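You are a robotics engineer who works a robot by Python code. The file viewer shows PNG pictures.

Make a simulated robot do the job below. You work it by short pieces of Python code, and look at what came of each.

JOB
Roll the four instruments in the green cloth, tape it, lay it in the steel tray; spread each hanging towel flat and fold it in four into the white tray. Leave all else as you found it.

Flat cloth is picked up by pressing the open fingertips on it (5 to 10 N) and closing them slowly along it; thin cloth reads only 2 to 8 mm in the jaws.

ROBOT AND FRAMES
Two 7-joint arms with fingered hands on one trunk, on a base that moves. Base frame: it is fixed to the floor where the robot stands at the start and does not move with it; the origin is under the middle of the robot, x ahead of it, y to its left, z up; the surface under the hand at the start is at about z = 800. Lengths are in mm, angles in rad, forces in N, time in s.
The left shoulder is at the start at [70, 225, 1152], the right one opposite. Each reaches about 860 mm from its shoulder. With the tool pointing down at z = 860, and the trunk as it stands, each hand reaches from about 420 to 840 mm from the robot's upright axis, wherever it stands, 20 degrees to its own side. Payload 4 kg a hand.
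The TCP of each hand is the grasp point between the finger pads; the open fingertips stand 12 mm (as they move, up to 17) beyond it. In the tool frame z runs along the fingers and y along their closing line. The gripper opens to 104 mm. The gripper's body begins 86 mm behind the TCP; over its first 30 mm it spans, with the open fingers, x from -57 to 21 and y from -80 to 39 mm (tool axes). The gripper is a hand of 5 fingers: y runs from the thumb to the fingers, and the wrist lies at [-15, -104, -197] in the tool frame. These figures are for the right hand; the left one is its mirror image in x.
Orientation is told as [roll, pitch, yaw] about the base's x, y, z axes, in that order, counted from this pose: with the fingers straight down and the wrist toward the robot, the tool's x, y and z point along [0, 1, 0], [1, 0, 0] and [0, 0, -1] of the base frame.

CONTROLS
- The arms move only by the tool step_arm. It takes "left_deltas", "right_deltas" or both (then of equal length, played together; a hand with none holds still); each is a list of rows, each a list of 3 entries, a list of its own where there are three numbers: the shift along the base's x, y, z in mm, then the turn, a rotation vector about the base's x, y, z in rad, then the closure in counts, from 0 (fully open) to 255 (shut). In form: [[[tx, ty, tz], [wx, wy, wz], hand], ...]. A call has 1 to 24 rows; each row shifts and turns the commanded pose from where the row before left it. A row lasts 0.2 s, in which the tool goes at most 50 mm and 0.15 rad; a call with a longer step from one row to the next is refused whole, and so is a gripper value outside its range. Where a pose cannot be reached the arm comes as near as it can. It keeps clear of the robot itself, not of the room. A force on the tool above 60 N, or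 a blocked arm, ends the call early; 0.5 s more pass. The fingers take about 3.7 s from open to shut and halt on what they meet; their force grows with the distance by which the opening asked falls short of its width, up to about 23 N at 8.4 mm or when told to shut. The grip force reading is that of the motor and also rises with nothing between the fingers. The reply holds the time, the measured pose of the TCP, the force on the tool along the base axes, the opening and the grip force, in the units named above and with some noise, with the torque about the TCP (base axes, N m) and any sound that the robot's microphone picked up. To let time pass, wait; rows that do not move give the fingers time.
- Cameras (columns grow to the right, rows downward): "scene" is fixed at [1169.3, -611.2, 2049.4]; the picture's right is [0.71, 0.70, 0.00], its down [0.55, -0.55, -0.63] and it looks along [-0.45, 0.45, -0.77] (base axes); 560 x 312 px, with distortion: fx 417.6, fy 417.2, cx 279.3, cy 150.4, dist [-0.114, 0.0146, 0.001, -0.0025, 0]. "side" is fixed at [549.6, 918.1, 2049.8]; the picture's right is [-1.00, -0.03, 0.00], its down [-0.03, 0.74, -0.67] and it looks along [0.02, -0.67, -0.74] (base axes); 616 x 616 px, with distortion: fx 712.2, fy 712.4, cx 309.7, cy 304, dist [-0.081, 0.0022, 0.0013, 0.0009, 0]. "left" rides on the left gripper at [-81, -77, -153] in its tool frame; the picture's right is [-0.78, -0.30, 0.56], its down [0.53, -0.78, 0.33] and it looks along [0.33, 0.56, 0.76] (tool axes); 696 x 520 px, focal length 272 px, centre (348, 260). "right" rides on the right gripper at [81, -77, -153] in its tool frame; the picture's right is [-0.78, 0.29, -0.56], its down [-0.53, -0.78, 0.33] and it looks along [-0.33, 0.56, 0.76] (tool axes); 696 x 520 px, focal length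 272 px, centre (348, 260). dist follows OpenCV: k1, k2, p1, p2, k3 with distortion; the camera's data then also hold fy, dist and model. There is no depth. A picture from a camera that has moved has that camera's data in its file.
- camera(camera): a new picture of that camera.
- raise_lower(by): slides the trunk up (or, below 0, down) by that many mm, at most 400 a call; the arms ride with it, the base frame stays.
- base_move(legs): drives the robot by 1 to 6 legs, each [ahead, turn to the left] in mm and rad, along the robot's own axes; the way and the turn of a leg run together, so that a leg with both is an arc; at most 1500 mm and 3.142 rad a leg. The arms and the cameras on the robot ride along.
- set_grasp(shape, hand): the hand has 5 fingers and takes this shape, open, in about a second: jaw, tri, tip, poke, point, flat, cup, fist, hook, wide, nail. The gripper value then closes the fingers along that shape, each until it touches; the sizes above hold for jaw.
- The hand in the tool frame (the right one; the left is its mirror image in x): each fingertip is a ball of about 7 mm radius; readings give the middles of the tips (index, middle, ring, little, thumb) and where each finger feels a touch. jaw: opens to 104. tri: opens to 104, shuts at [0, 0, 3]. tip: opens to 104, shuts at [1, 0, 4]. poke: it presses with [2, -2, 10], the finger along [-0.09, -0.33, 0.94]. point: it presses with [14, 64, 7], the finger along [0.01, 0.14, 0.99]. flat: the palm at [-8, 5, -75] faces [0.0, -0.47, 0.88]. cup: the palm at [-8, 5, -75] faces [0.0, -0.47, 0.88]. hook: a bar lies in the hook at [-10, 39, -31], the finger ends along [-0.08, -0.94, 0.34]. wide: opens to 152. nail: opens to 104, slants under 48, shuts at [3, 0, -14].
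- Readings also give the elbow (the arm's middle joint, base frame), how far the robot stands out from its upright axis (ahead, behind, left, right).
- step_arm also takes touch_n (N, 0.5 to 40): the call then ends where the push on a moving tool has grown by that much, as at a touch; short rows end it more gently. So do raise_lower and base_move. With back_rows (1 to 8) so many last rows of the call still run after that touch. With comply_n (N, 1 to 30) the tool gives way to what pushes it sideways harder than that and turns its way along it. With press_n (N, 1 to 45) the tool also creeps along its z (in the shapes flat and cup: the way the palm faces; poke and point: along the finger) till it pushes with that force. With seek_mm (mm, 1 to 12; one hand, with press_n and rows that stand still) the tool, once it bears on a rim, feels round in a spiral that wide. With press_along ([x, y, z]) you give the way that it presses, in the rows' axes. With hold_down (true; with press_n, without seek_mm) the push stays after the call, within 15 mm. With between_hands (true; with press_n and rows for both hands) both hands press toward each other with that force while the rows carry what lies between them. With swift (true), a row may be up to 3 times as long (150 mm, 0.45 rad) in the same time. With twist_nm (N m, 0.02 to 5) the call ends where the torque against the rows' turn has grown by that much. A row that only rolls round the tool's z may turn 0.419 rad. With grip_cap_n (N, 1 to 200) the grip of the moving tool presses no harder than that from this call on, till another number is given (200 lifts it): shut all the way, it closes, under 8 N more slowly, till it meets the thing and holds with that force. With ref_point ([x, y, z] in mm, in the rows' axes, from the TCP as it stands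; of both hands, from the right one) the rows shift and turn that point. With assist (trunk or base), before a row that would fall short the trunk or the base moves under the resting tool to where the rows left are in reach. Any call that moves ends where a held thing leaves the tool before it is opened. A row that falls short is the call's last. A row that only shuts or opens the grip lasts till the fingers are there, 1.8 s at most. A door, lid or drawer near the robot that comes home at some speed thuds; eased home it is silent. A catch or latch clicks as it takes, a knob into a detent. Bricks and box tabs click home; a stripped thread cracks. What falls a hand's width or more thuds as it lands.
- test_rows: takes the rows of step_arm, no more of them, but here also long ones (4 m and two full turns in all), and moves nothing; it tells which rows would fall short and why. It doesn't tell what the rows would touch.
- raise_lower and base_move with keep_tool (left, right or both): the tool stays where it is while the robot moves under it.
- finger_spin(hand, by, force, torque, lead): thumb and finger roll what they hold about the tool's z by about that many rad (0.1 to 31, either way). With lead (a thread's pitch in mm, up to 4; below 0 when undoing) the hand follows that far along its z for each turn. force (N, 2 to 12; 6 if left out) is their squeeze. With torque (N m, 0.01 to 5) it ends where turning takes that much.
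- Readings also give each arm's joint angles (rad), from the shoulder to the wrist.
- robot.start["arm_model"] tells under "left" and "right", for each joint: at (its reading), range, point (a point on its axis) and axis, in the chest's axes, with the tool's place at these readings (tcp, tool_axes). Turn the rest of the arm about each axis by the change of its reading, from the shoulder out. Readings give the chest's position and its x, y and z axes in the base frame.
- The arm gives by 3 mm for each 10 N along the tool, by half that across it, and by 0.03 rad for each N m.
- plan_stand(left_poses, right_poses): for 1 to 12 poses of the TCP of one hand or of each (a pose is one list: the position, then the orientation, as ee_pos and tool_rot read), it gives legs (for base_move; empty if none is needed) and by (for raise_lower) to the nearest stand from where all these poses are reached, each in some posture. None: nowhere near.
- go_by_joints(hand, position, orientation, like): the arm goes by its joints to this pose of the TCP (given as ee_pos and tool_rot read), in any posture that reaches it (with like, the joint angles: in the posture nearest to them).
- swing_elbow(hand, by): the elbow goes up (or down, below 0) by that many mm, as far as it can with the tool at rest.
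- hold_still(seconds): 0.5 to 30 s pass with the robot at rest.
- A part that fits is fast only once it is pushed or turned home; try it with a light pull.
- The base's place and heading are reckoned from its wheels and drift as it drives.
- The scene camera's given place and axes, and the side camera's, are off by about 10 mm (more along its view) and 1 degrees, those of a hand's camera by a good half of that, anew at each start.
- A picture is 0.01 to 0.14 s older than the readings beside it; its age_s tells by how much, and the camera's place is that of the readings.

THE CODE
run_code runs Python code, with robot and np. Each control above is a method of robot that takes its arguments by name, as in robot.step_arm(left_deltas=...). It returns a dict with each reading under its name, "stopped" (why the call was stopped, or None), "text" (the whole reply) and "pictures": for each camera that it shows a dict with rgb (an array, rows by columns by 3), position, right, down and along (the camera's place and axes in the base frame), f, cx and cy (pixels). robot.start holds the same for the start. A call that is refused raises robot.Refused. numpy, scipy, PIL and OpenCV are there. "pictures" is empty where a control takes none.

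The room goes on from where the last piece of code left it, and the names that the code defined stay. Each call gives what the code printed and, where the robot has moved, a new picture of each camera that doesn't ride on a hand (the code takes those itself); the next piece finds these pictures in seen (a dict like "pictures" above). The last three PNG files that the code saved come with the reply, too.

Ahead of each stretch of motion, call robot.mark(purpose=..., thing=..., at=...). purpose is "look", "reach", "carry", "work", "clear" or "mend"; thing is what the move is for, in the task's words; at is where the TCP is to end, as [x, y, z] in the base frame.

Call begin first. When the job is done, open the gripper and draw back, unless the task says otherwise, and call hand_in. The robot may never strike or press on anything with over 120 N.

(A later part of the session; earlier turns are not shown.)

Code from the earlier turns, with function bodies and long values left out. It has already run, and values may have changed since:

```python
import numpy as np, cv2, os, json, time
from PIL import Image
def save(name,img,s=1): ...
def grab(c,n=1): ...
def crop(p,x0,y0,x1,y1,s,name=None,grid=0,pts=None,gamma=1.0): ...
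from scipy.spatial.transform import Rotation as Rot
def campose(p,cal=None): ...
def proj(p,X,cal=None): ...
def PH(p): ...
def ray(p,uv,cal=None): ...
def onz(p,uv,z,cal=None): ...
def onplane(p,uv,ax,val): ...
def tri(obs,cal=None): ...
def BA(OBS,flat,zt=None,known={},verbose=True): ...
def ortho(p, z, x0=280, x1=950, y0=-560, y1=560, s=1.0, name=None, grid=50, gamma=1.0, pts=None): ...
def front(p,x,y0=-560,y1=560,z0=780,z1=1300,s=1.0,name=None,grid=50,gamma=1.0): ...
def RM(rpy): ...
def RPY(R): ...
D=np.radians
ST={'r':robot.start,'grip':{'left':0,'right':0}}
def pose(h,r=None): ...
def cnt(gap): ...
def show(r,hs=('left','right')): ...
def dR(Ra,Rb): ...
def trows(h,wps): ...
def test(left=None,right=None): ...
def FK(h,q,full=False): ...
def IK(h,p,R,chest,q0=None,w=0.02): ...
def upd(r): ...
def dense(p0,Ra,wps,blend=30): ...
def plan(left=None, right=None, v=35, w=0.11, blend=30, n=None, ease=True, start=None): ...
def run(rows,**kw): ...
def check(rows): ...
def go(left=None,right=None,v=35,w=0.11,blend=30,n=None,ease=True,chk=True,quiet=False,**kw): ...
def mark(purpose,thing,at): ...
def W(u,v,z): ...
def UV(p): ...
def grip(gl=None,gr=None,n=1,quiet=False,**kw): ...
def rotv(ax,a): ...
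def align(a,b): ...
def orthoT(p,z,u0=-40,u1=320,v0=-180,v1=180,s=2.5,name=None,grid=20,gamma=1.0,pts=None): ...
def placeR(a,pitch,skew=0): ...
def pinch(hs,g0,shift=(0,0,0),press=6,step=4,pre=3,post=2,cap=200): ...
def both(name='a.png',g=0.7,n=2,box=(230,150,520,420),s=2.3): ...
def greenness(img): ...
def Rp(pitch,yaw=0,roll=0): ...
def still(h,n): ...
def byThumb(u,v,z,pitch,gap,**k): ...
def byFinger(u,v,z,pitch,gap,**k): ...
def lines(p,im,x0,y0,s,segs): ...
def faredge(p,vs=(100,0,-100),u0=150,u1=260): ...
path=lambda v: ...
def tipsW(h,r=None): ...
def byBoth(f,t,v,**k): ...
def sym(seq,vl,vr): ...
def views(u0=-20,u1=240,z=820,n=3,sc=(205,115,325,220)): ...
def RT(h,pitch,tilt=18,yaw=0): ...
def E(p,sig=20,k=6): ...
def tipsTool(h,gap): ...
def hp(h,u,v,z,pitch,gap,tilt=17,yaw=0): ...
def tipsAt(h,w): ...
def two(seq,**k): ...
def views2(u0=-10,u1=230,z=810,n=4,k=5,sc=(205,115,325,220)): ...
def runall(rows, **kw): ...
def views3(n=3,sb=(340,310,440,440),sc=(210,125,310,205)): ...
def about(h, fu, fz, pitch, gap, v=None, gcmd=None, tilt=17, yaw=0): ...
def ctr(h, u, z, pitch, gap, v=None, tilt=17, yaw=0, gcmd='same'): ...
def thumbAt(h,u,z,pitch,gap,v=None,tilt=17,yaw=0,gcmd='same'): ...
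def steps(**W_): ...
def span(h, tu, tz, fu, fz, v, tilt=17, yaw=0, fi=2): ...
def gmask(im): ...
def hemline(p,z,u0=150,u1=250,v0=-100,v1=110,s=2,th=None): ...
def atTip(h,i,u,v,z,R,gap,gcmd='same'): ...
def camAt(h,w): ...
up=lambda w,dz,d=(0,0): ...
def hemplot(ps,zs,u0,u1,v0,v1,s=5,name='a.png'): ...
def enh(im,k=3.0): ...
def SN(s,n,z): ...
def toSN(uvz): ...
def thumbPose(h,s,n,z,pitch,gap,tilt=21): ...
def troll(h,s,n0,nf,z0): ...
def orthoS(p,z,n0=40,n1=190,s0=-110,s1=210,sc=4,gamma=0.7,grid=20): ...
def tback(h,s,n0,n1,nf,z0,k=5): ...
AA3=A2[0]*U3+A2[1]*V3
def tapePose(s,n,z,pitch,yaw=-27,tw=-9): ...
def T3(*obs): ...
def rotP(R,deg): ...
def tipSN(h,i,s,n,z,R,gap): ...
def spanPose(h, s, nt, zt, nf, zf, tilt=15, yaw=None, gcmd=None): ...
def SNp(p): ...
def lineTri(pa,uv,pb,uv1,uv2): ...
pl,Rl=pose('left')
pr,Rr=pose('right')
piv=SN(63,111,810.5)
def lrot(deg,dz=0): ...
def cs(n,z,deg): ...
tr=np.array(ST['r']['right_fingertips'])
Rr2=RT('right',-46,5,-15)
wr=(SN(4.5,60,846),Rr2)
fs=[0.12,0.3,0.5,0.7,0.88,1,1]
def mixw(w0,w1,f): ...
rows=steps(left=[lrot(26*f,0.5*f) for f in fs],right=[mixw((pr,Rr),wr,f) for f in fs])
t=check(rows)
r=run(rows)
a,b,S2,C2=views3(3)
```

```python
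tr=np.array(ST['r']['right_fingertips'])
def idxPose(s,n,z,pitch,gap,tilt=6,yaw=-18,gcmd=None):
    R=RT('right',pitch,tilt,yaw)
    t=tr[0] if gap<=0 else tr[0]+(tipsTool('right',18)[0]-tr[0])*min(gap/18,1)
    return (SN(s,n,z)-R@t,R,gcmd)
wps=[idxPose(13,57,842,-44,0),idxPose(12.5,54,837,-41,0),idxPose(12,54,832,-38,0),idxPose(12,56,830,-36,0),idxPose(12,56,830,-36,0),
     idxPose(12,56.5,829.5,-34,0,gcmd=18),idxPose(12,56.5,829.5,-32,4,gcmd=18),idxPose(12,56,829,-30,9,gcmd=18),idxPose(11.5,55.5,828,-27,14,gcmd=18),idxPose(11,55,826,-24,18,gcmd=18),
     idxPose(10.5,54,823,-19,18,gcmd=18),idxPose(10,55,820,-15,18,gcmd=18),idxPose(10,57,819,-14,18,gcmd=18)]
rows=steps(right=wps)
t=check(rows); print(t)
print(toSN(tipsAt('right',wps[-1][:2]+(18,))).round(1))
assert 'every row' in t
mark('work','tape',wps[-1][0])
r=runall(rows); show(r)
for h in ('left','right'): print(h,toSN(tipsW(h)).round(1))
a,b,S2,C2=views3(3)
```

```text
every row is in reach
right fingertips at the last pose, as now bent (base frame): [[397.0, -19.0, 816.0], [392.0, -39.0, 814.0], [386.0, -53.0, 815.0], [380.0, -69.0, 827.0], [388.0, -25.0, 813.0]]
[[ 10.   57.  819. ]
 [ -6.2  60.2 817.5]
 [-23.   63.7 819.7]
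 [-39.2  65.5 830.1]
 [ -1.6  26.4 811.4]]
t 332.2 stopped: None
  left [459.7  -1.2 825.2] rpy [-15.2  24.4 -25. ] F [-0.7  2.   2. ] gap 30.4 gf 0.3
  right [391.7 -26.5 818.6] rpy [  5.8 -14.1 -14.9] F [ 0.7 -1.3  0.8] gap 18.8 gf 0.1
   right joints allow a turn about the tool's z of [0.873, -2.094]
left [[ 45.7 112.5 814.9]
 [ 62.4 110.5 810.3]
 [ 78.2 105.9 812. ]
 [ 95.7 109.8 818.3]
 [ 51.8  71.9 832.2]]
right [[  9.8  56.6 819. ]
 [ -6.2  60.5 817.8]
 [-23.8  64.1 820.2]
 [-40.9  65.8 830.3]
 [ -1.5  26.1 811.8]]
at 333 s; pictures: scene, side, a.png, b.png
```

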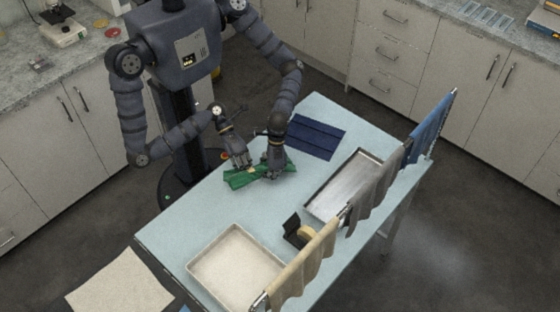

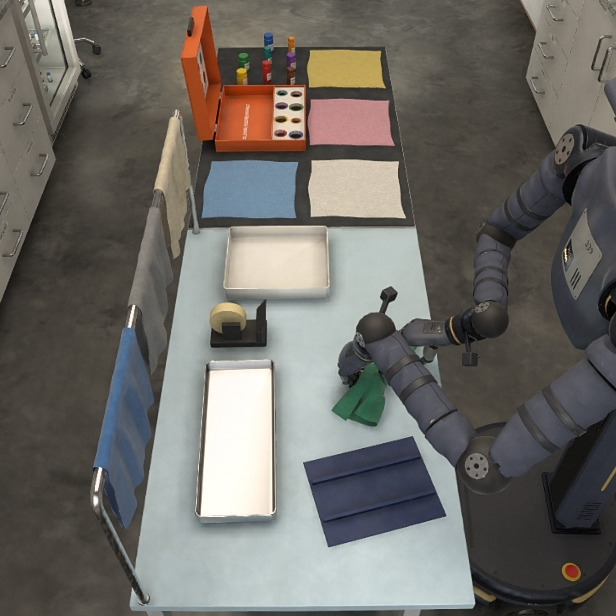

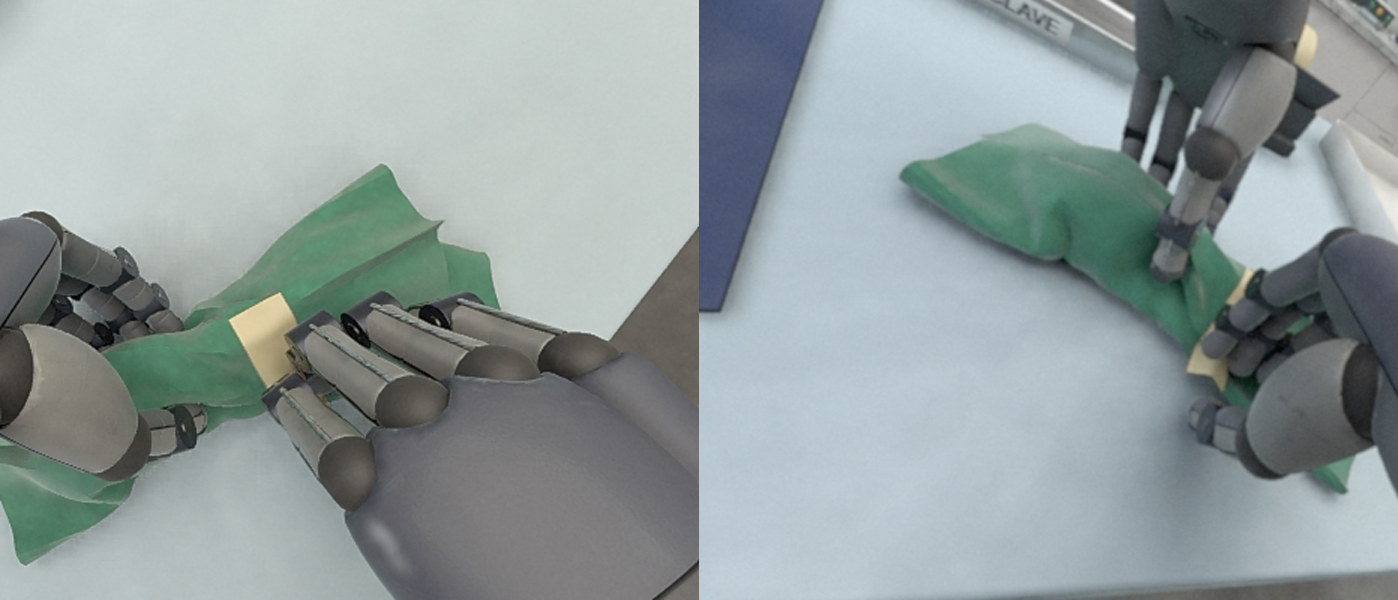

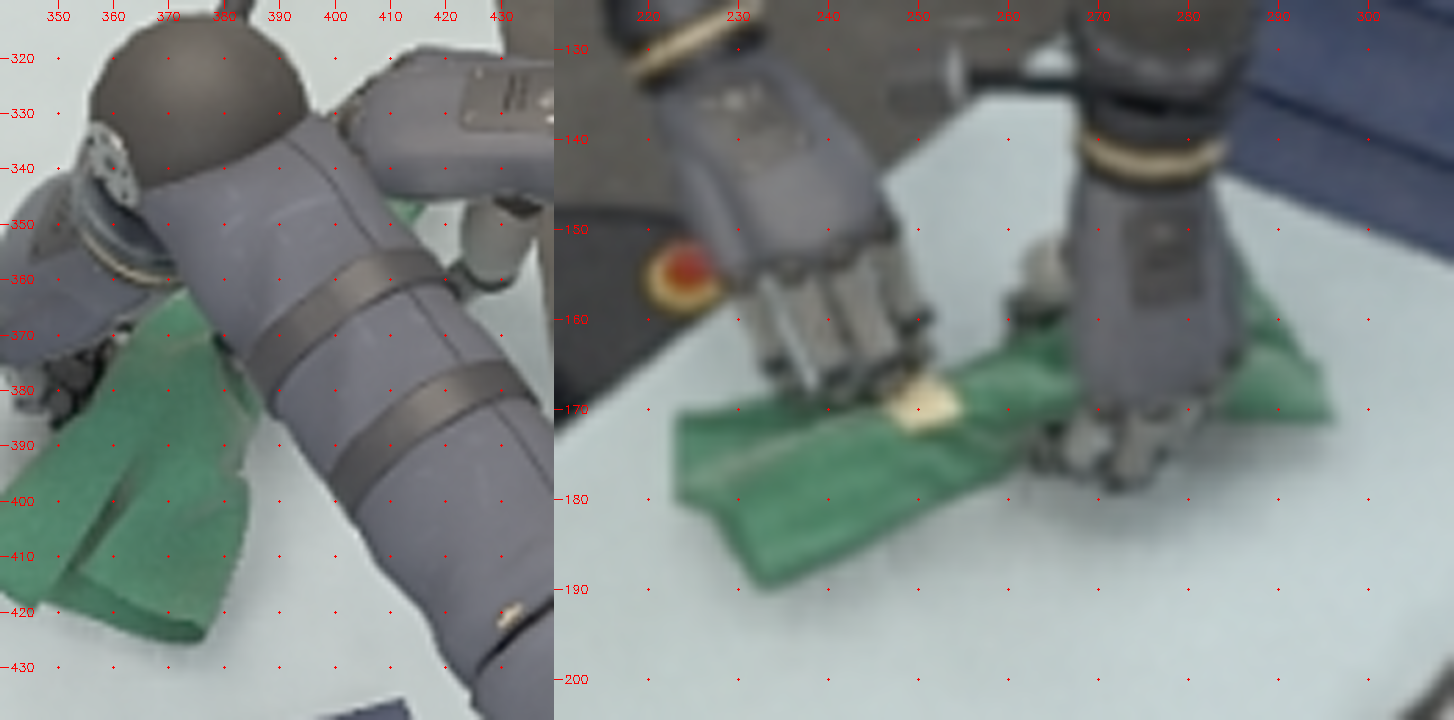

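```python
b=grab('right',8)
crop(b,240,190,420,360,6,'b.png',10,gamma=0.7); crop(a,290,210,500,380,5,'a.png',20,gamma=0.7)
for uv in [(325,309),(350,320),(340,313)]:
    print(uv,[SNp(onz(b,uv,z)) for z in (801,806,811,816)])
print([ (proj(b,SN(*q))) for q in toSN(tipsW('right'))])
```

```text
(325, 309) [array([ 10.3,  52. , 801. ]), array([ 11.4,  47.9, 806. ]), array([ 12.5,  43.8, 811. ]), array([ 13.6,  39.7, 816. ])]
(350, 320) [array([-11.9,  57.9, 801. ]), array([-10.1,  53.7, 806. ]), array([ -8.3,  49.4, 811. ]), array([ -6.6,  45.1, 816. ])]
(340, 313) [array([ -2. ,  57.7, 801. ]), array([ -0.5,  53.4, 806. ]), array([  1. ,  49.1, 811. ]), array([  2.5,  44.8, 816. ])]
[array([[339.6, 294.2]]), array([[356.9, 303.9]]), array([[377.8, 312.5]]), array([[403.6, 318.1]]), array([[332.3, 338.9]])]
at 333 s; pictures: b.png, a.png
```

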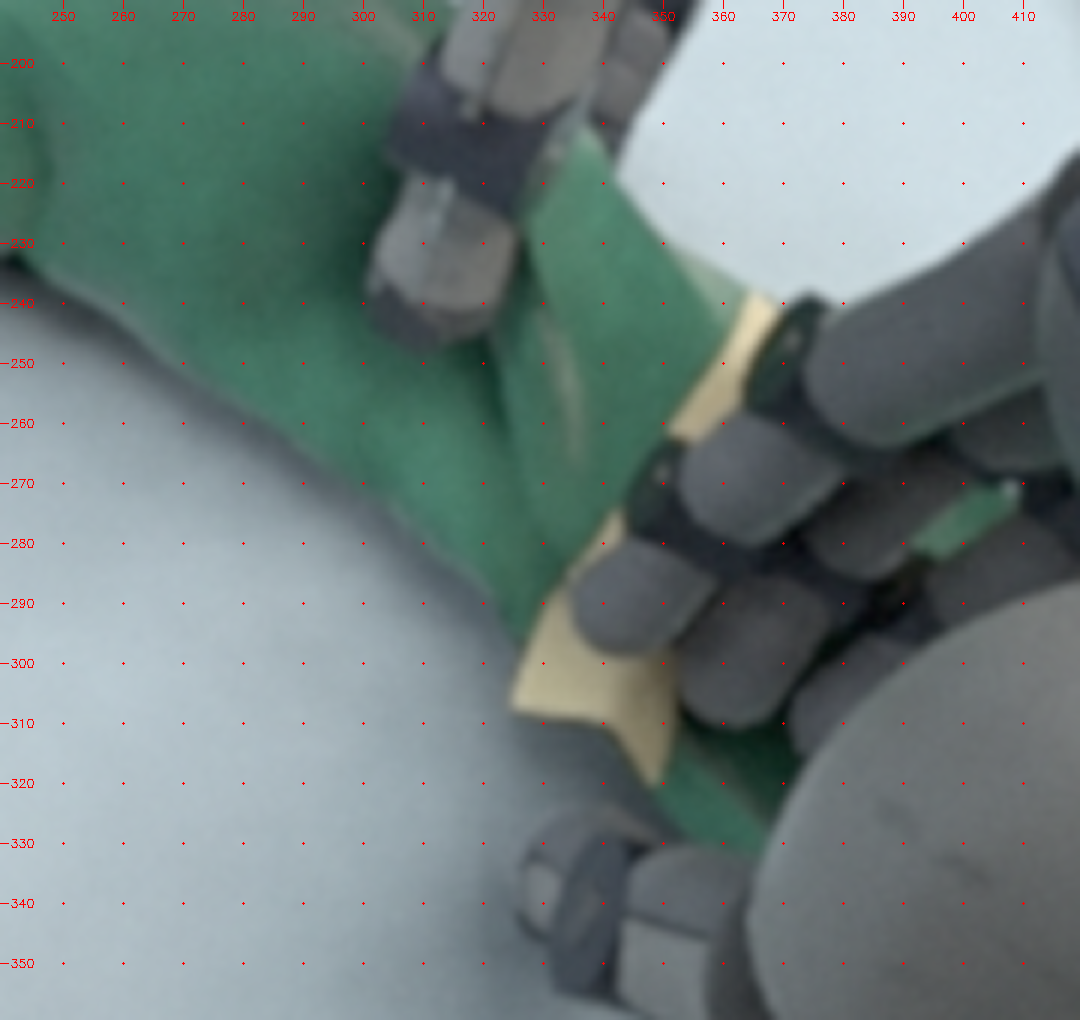

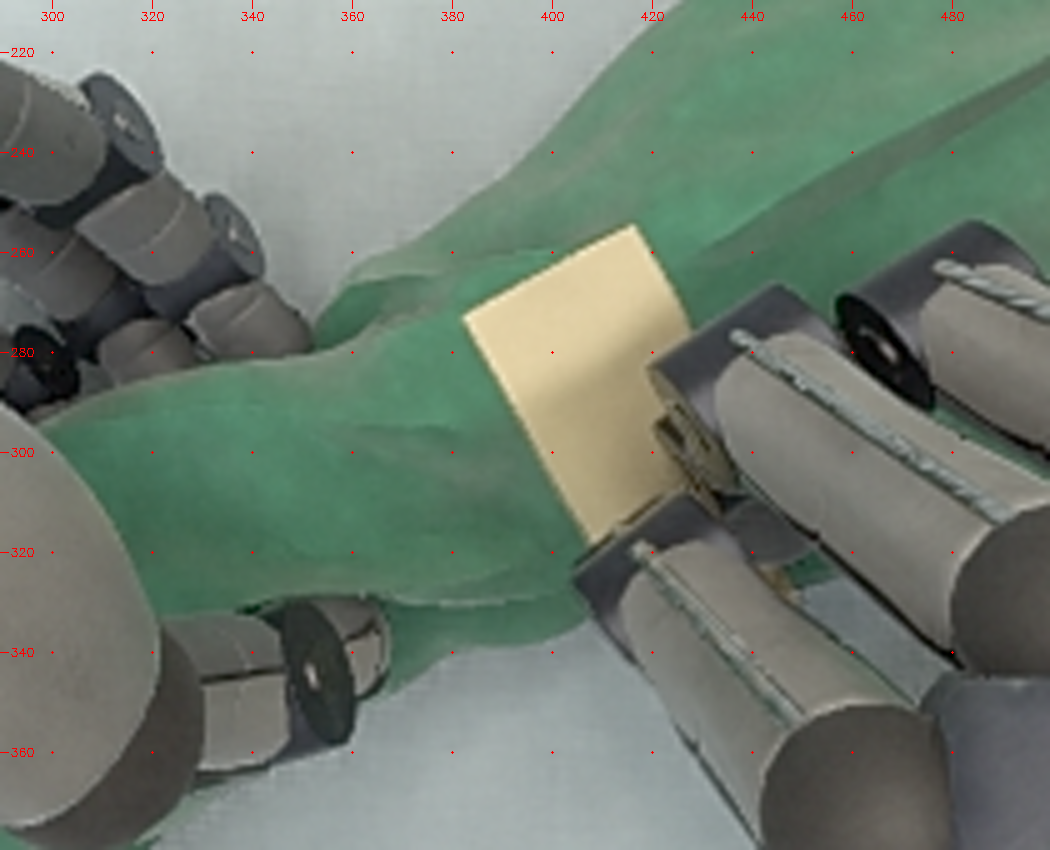

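```python
print(tri([(a,(449,330)),(b,(348.7,320.3))]))
print(SNp(T3((a,(449,330)),(b,(348.7,320.3)))))
print('far',SNp(T3((a,(382.5,273.3)),(b,(364.5,238.5)))),SNp(T3((a,(382.5,273.3)),(C2,(255,170.3)))))
# back silhouette & hem
for uv in [(405,334.5),(385,339),(460,324)]: print('edge',uv,[SNp(onz(a,uv,z)) for z in (805,810,815)])
for uv in [(403,328),(380,330)]: print('hem',uv,[SNp(onz(a,uv,z)) for z in (815,820,825)],SNp(lineTri(a,uv,b,(323,258),(333,283))))
for uv in [(326,296),(305,275),(352,327)]: print('edge b',uv,[SNp(onz(b,uv,z)) for z in (802,805,810)])
```

```text
(array([393.8, -36.7, 811.2]), array([-0.3,  0.1,  0.2,  0.2]))
[ -7.6  48.2 811.2]
far [ 16.6 101.3 841.3] [ 16.2 101.6 836.2]
edge (405, 334.5) [array([ 21.3,  56.1, 805. ]), array([ 21.1,  56.9, 810. ]), array([ 20.8,  57.7, 815. ])]
edge (385, 339) [array([ 36.1,  58.8, 805. ]), array([ 35.5,  59.5, 810. ]), array([ 34.9,  60.3, 815. ])]
edge (460, 324) [array([-17.1,  47.7, 805. ]), array([-16.4,  48.8, 810. ]), array([-15.8,  49.8, 815. ])]
hem (403, 328) [array([ 20.2,  62.3, 815. ]), array([ 19.9,  63. , 820. ]), array([ 19.7,  63.7, 825. ])] [ 20.   62.9 819.5]
hem (380, 330) [array([ 35.5,  67.3, 815. ]), array([ 34.9,  67.9, 820. ]), array([ 34.3,  68.5, 825. ])] [ 34.2  68.6 825.8]
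edge b (326, 296) [array([ 14.7,  62.4, 802. ]), array([ 15.3,  59.7, 805. ]), array([ 16.3,  55.3, 810. ])]
edge b (305, 275) [array([ 37.9,  67.1, 802. ]), array([ 38. ,  64.3, 805. ]), array([ 38.3,  59.7, 810. ])]
edge b (352, 327) [array([-15.3,  52.6, 802. ]), array([-14.1,  50.1, 805. ]), array([-12.2,  45.9, 810. ])]
at 333 s; pictures: none, as the robot has not moved
```

```python
wps=[idxPose(10,57,817,-12,18),idxPose(10,58,815.5,-10,18),idxPose(10,61,815,-9,18),idxPose(10,64,815,-9,18),idxPose(10,64,815,-9,18)]
print(toSN(tipsAt('right',wps[-1][:2]+(18,))).round(1))
rows=steps(right=wps); t=check(rows); print(t[:200]); assert 'every row' in t
mark('work','tape',wps[-1][0])
r=runall(rows); show(r)
for h in ('left','right'): print(h,toSN(tipsW(h)).round(1))
a=grab('left',3); b=grab('right',6)
crop(b,240,190,420,360,6,'b.png',10,gamma=0.7); crop(a,290,210,500,380,5,'a.png',20,gamma=0.7)
```

```text
[[ 10.   64.  815. ]
 [ -6.2  67.1 813.5]
 [-23.   70.7 815.6]
 [-39.   73.4 826.1]
 [ -1.6  32.9 810.2]]
every row is in reach
right fingertips at the last pose, as now bent (base frame): [[416.0, -28.0, 815.0], [411.0, -44.0, 813.0], [408.0, -61.0, 815.0], [403.0, -76.0, 826.0], [383.0, -25.0, 810.0]]
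t 334.4 stopped: None
  left [459.8  -1.2 825.3] rpy [-15.2  24.4 -25. ] F [-0.1  2.1  2.2] gap 30.4 gf 0.6
  right [397.8 -29.1 816. ] rpy [  6.1  -9.1 -15. ] F [-1.  -2.   2.2] gap 17.6 gf 0.0
   right joints allow a turn about the tool's z of [0.873, -1.92]
left [[ 45.7 112.6 815. ]
 [ 62.5 110.6 810.4]
 [ 78.3 106.  812.1]
 [ 95.8 109.9 818.4]
 [ 51.8  72.  832.3]]
right [[  9.9  63.2 815.1]
 [ -6.3  66.6 813.5]
 [-23.6  70.8 815.9]
 [-40.6  73.3 826. ]
 [ -1.4  32.2 810.6]]
at 334 s; pictures: scene, side, b.png, a.png
```

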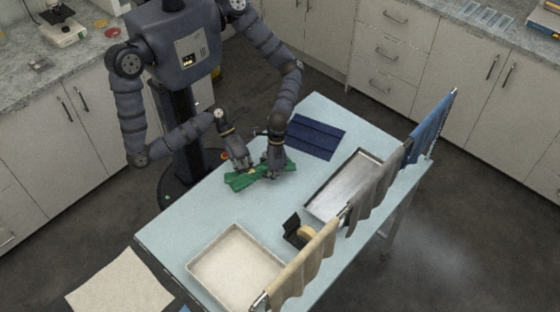

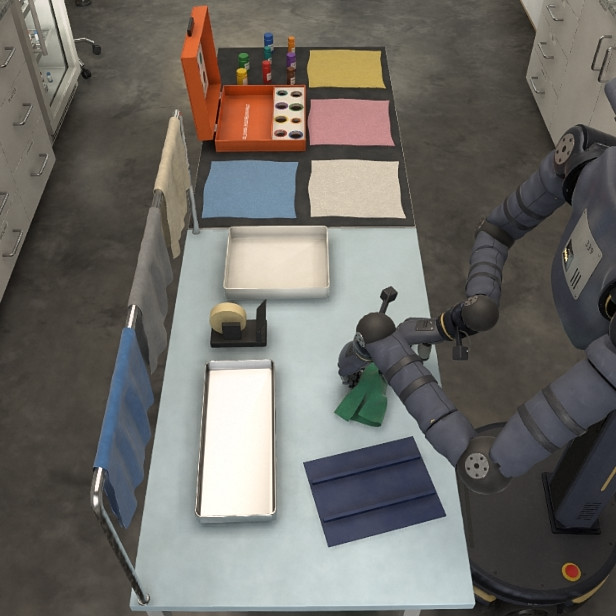

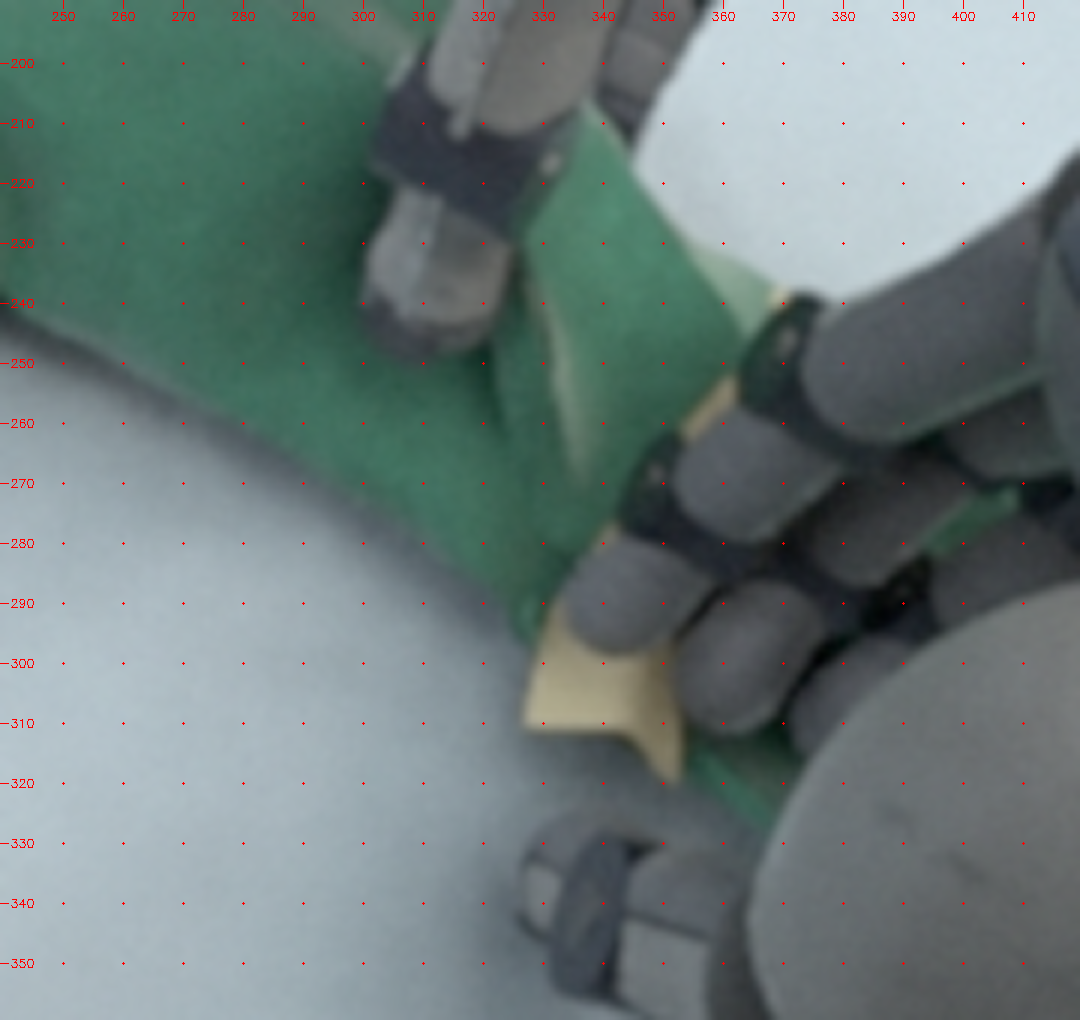

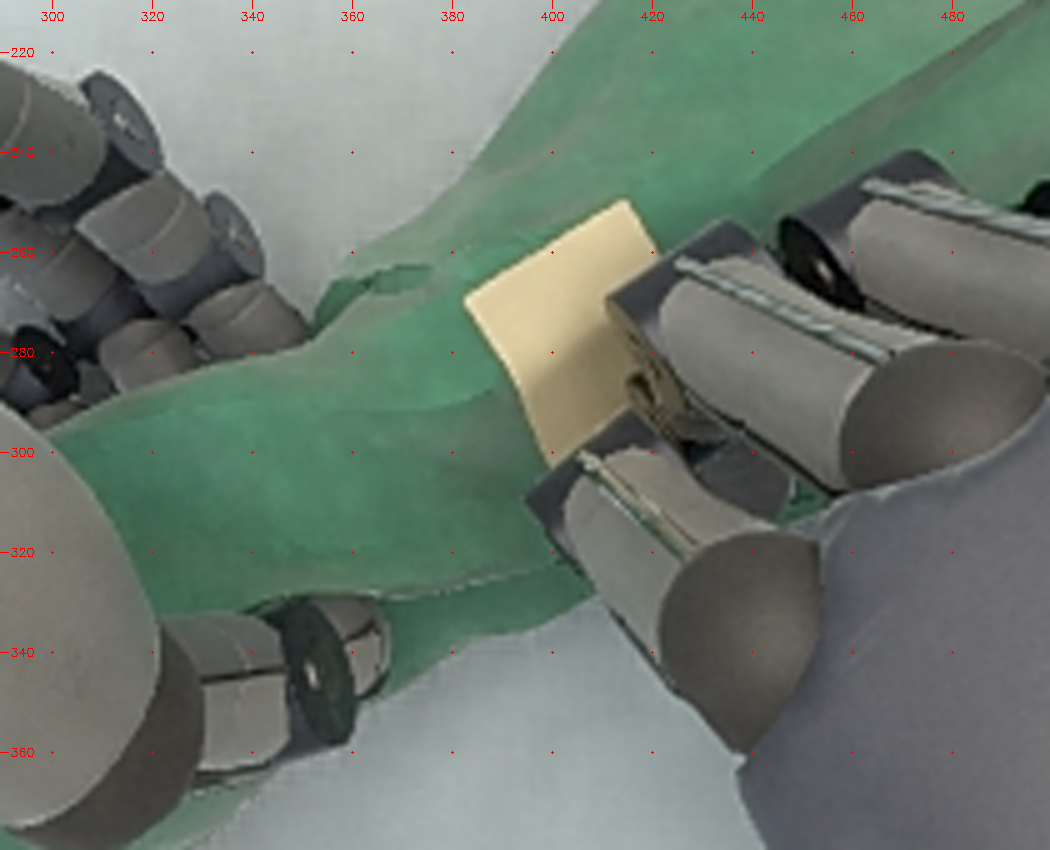

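```python
pr,Rr=pose('right')
w1=idxPose(9,61,826,-14,18); w2=idxPose(2,46,850,-30,18)
mark('clear','tape',w2[0])
r=go(right=[w1,w2],v=14,blend=6)
a,b,S2,C2=views3(3)
crop(b,240,220,440,420,5,'b.png',10,gamma=0.7); crop(a,290,190,540,390,4.5,'c.png',20,gamma=0.7)
```

```text
t 335.7 stopped: None
  right [379.  -29.7 844.7] rpy [  6.1 -29.9 -15. ] F [ 2.6 -1.6  0.5] gap 18.4 gf 0.1
   right joints allow a turn about the tool's z of [1.047, -2.793]
at 336 s; pictures: scene, side, a.png, b.png, c.png
```

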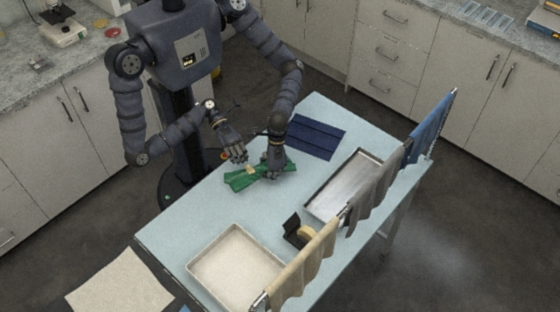

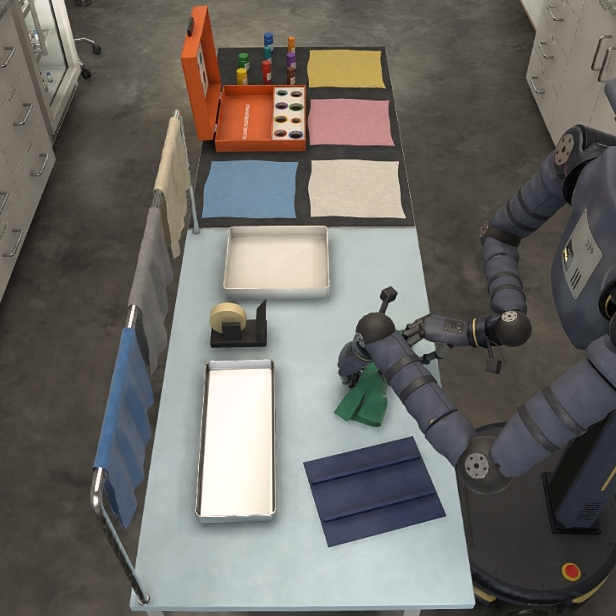

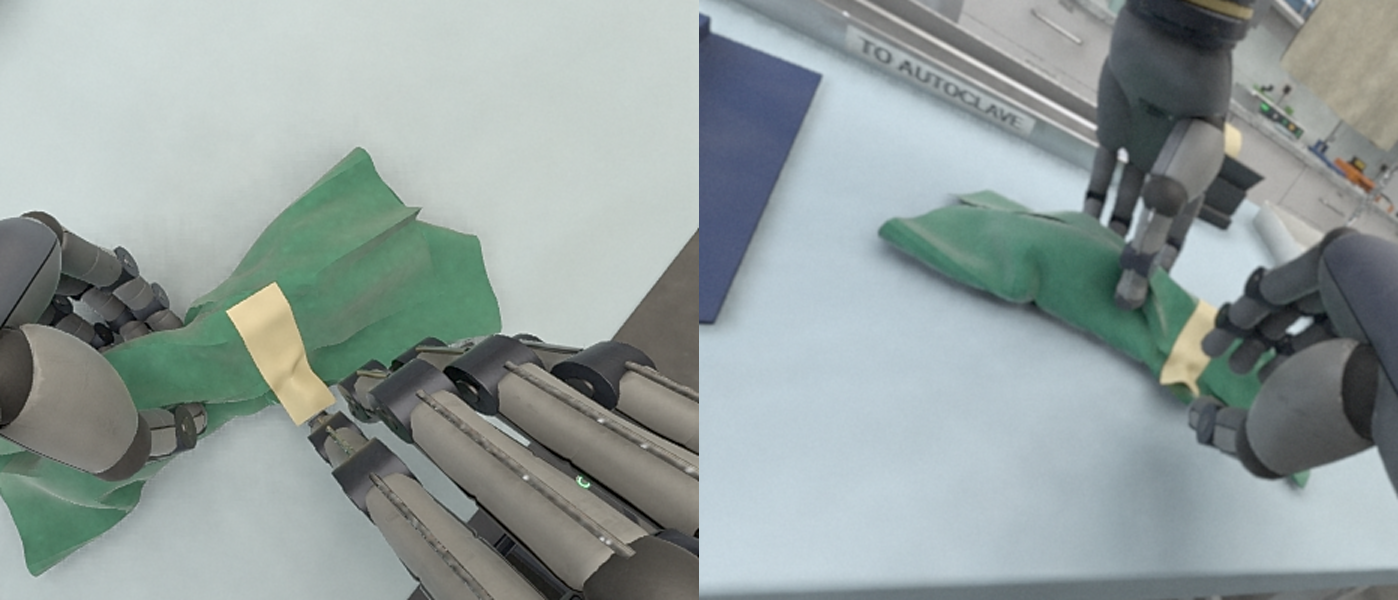

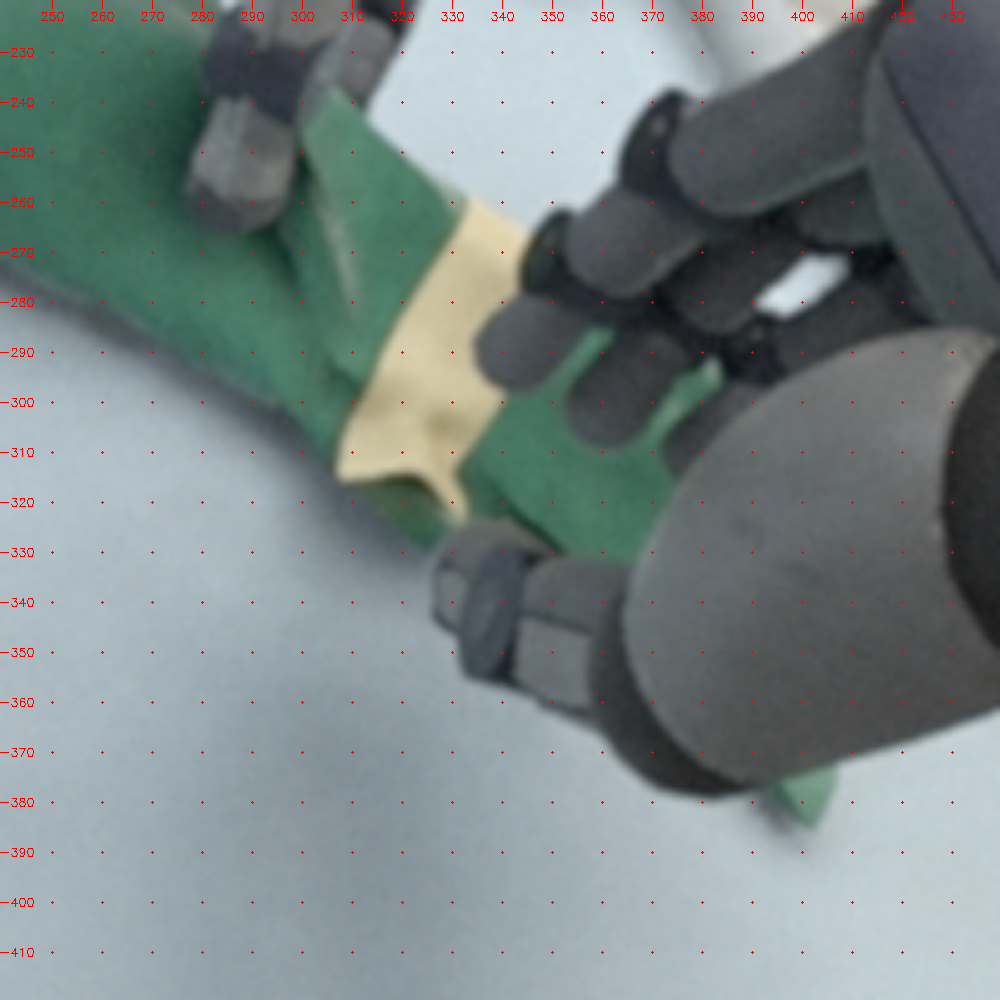

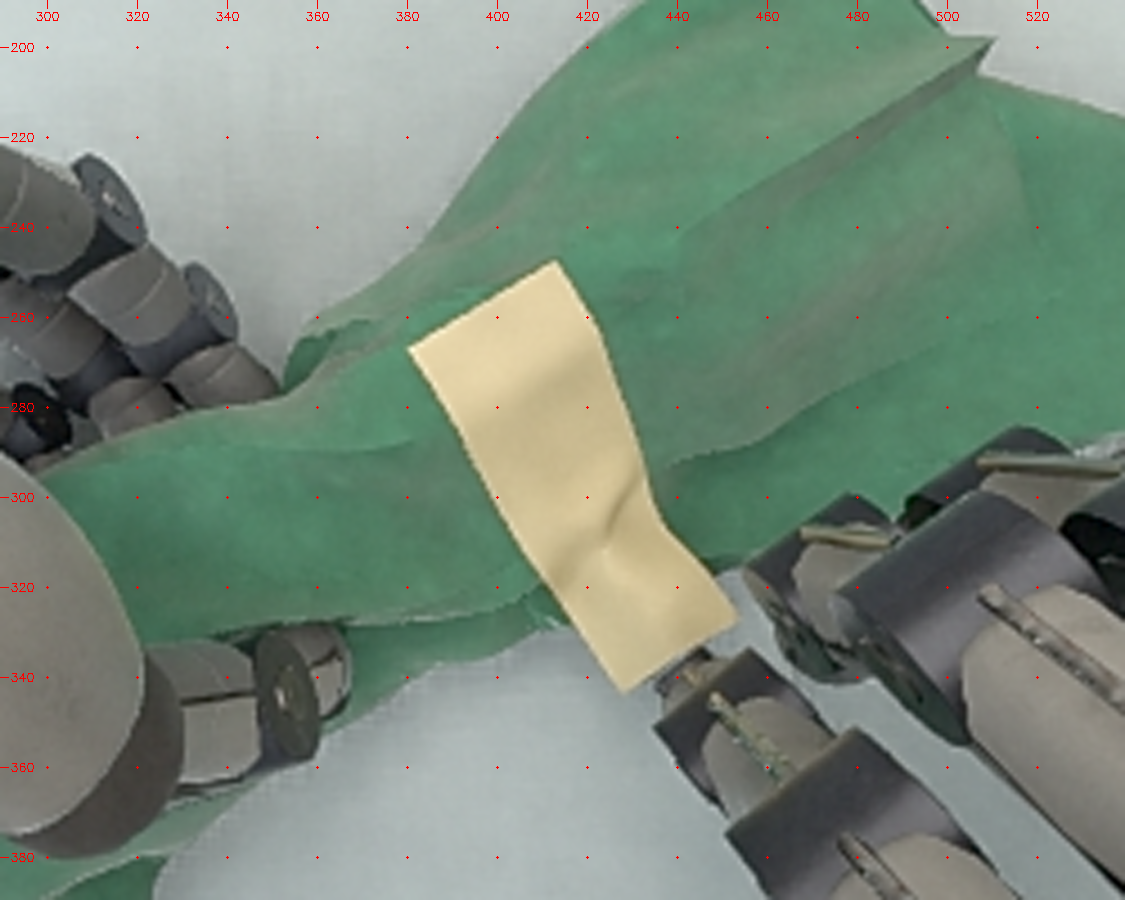

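```python
for nm,ua,ub in [('nearL',(428,343),(307,315)),('nearR',(453,327),(332.5,324)),('farL',(380.5,266.5),(333.5,259)),('hemL',(409,320.5),(311.5,296.5)),('hemR',(434,295),(333,311)),('spot',(411,329),(296,301))]:
    q=tri([(a,ua),(b,ub)]); print(nm,SNp(q[0]),q[1])
for uv in [(415,328.5),(385,337),(450,316),(500,288)]: print('edge',uv,[SNp(onz(a,uv,z)) for z in (805,810,815)])
for uv in [(300,305),(325,330),(270,288)]: print('edge b',uv,[SNp(onz(b,uv,z)) for z in (802,805,810)])
a=grab('left',6); b=grab('right',8)
crop(a,370,290,470,360,10,'a.png',10,gamma=0.7); crop(b,260,265,360,345,10,'b.png',10,gamma=0.7)
```

```text
nearL [  9.9  47.3 815.7] [-1.   0.4  1.1  0.8]
nearR [-10.3  51.1 819.3] [ 0.1 -0.  -0.1 -0.1]
farL [ 15.8 106.2 840.9] [-0.7  0.3  0.9  0.7]
hemL [ 14.6  66.3 819.4] [-0.7  0.3  0.7  0.5]
hemR [ -8.9  74.6 813.6] [-0.3  0.1  0.3  0.2]
spot [ 19.1  59.6 811.3] [-4.7  1.8  4.7  3.7]
edge (415, 328.5) [array([ 12.9,  57.6, 805. ]), array([ 12.8,  58.4, 810. ]), array([ 12.8,  59.2, 815. ])]
edge (385, 337) [array([ 35.5,  60.6, 805. ]), array([ 34.9,  61.3, 810. ]), array([ 34.3,  62. , 815. ])]
edge (450, 316) [array([-13.4,  55.9, 805. ]), array([-12.8,  56.8, 810. ]), array([-12.2,  57.6, 815. ])]
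edge (500, 288) [array([-52.7,  59.9, 805. ]), array([-51.2,  60.6, 810. ]), array([-49.7,  61.4, 815. ])]
edge b (300, 305) [array([ 18.7,  70.7, 802. ]), array([ 18.9,  66.8, 805. ]), array([ 19.3,  60.3, 810. ])]
edge b (325, 330) [array([-11.1,  61.1, 802. ]), array([-10.3,  57.4, 805. ]), array([ -8.9,  51.2, 810. ])]
edge b (270, 288) [array([ 48.6,  67.3, 802. ]), array([ 48.3,  63.5, 805. ]), array([ 47.7,  57.1, 810. ])]
at 336 s; pictures: a.png, b.png
```

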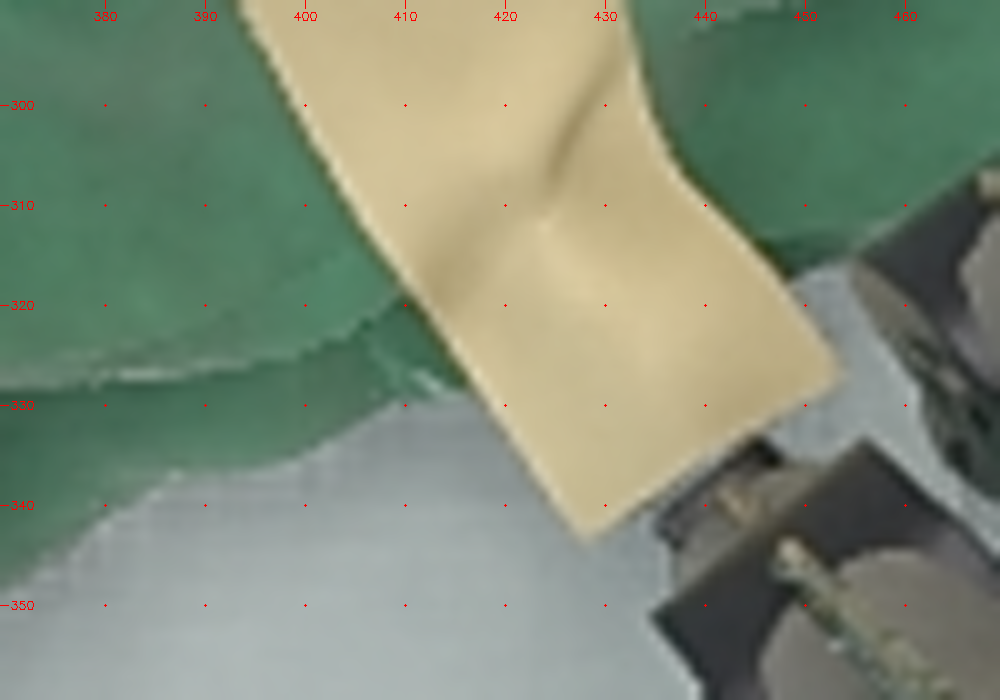

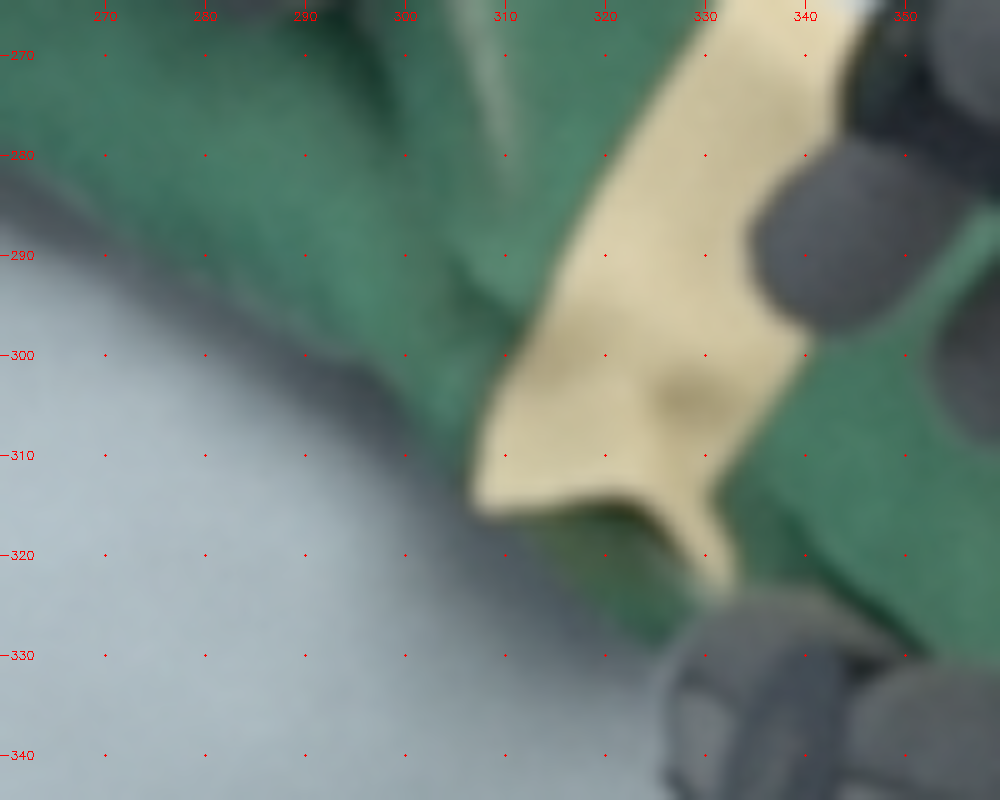

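```python
wA=idxPose(1,62,828,2,18,tilt=0,yaw=-20); wB=idxPose(1,62.5,810.5,4,18,tilt=0,yaw=-20)
print(toSN(tipsAt('right',wB[:2]+(18,))).round(1), toSN(camAt('right',wB)))
rows,_=plan(right=[wA,wB],v=14,blend=8); t=check(rows); print(t[:300]); assert 'every row' in t
mark('work','tape',wB[0])
r=go(right=[wA],v=20,quiet=True)
r=go(right=[wB],v=5,touch_n=6,ease=False)
r=run({'right':still('right',3)}); show(r)
print(toSN(tipsW('right')).round(1))
a=grab('left',3); b=grab('right',6)
crop(b,240,190,420,360,6,'b.png',10,gamma=0.7); crop(a,290,210,500,380,5,'a.png',20,gamma=0.7)
```

```text
[[  1.   62.5 810.5]
 [-15.4  64.8 810.7]
 [-31.9  68.4 814.4]
 [-46.5  72.8 826.3]
 [ -9.5  30.8 813.8]] [[ 63.9 -29.  973.6]]
every row is in reach
right fingertips at the last pose, as now bent (base frame): [[411.0, -35.0, 811.0], [406.0, -51.0, 811.0], [402.0, -68.0, 815.0], [400.0, -83.0, 826.0], [378.0, -31.0, 814.0]]
t 338.7 stopped: None
  right [392.9 -36.  817.3] rpy [  0.    3.7 -16.9] F [-0.8 -0.4  4.4] gap 18.2 gf 0.0
   right joints allow a turn about the tool's z of [0.524, -3.316]
t 339.8 stopped: None
  left [459.9  -1.3 825.3] rpy [-15.2  24.3 -25. ] F [-0.8  0.5  2. ] gap 30.6 gf 0.9
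  right [392.9 -36.3 817.3] rpy [  0.    3.7 -16.9] F [-1.  -1.3  4.4] gap 18.8 gf 0.0
   left_mean force [-0.91, 0.44, 2.01]
   right_mean force [-0.62, -0.77, 4.18]
   right joints allow a turn about the tool's z of [0.524, -3.316]
[[  0.4  61.5 812.2]
 [-16.   64.6 813.4]
 [-33.1  68.3 816.3]
 [-48.7  72.5 828. ]
 [ -9.8  30.  815.7]]
at 340 s; pictures: scene, side, b.png, a.png
```

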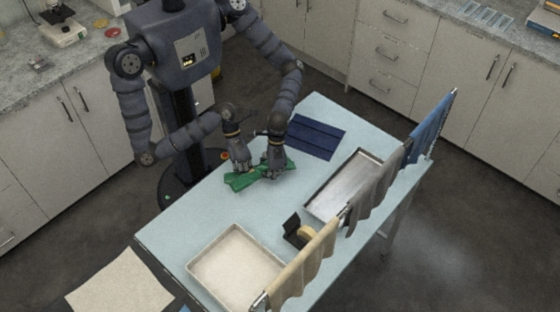

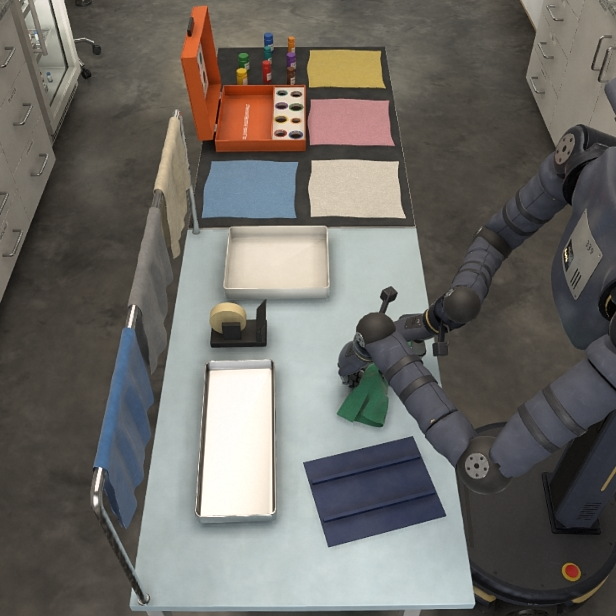

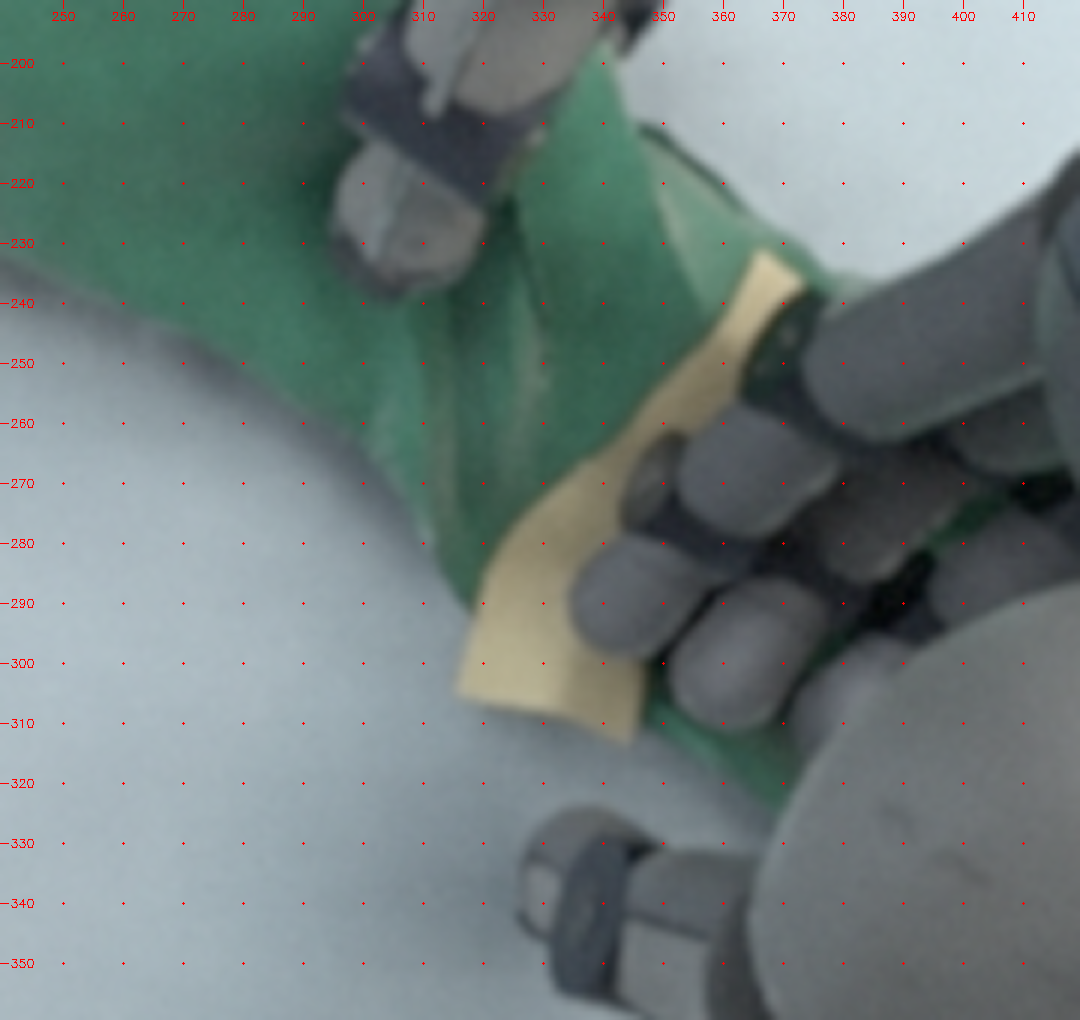

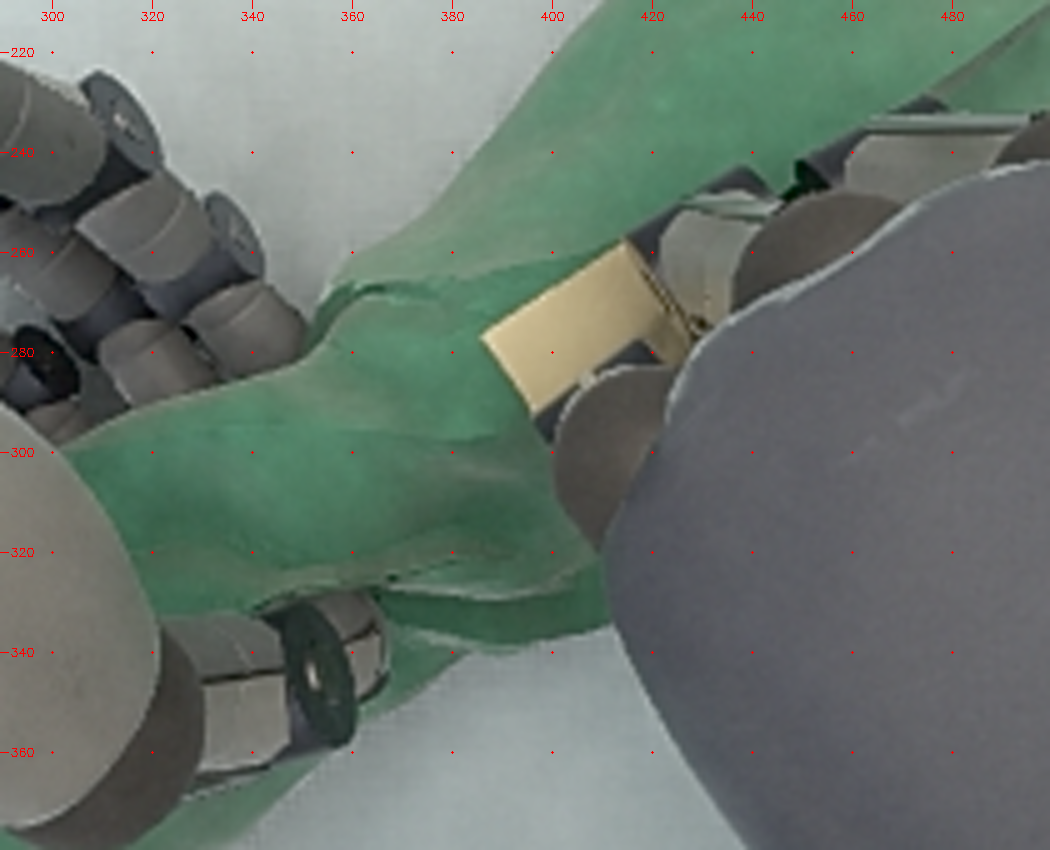

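```python
w1=idxPose(0,60,830,0,18,tilt=2,yaw=-20,gcmd=30)
w2=(W(15,-150,900),RT('right',-35,15,0),40)
mark('clear','tape',w2[0])
r=go(right=[w1,w2],v=35,blend=12)
a,b,S2,C2=views3(3)
Image.fromarray(orthoS(a,812,0,200) if False else crop(a,200,120,600,460,3,None,20,gamma=0.7)).save('c.png')
```

```text
t 342.2 stopped: None
  right [ 376.7 -158.4  898.3] rpy [ 15.1 -34.5   3.4] F [ 1.5 -0.1  1. ] gap 40.2 gf 0.1
   right joints allow a turn about the tool's z of [1.92, -5.236]
at 342 s; pictures: scene, side, a.png, b.png, c.png
```

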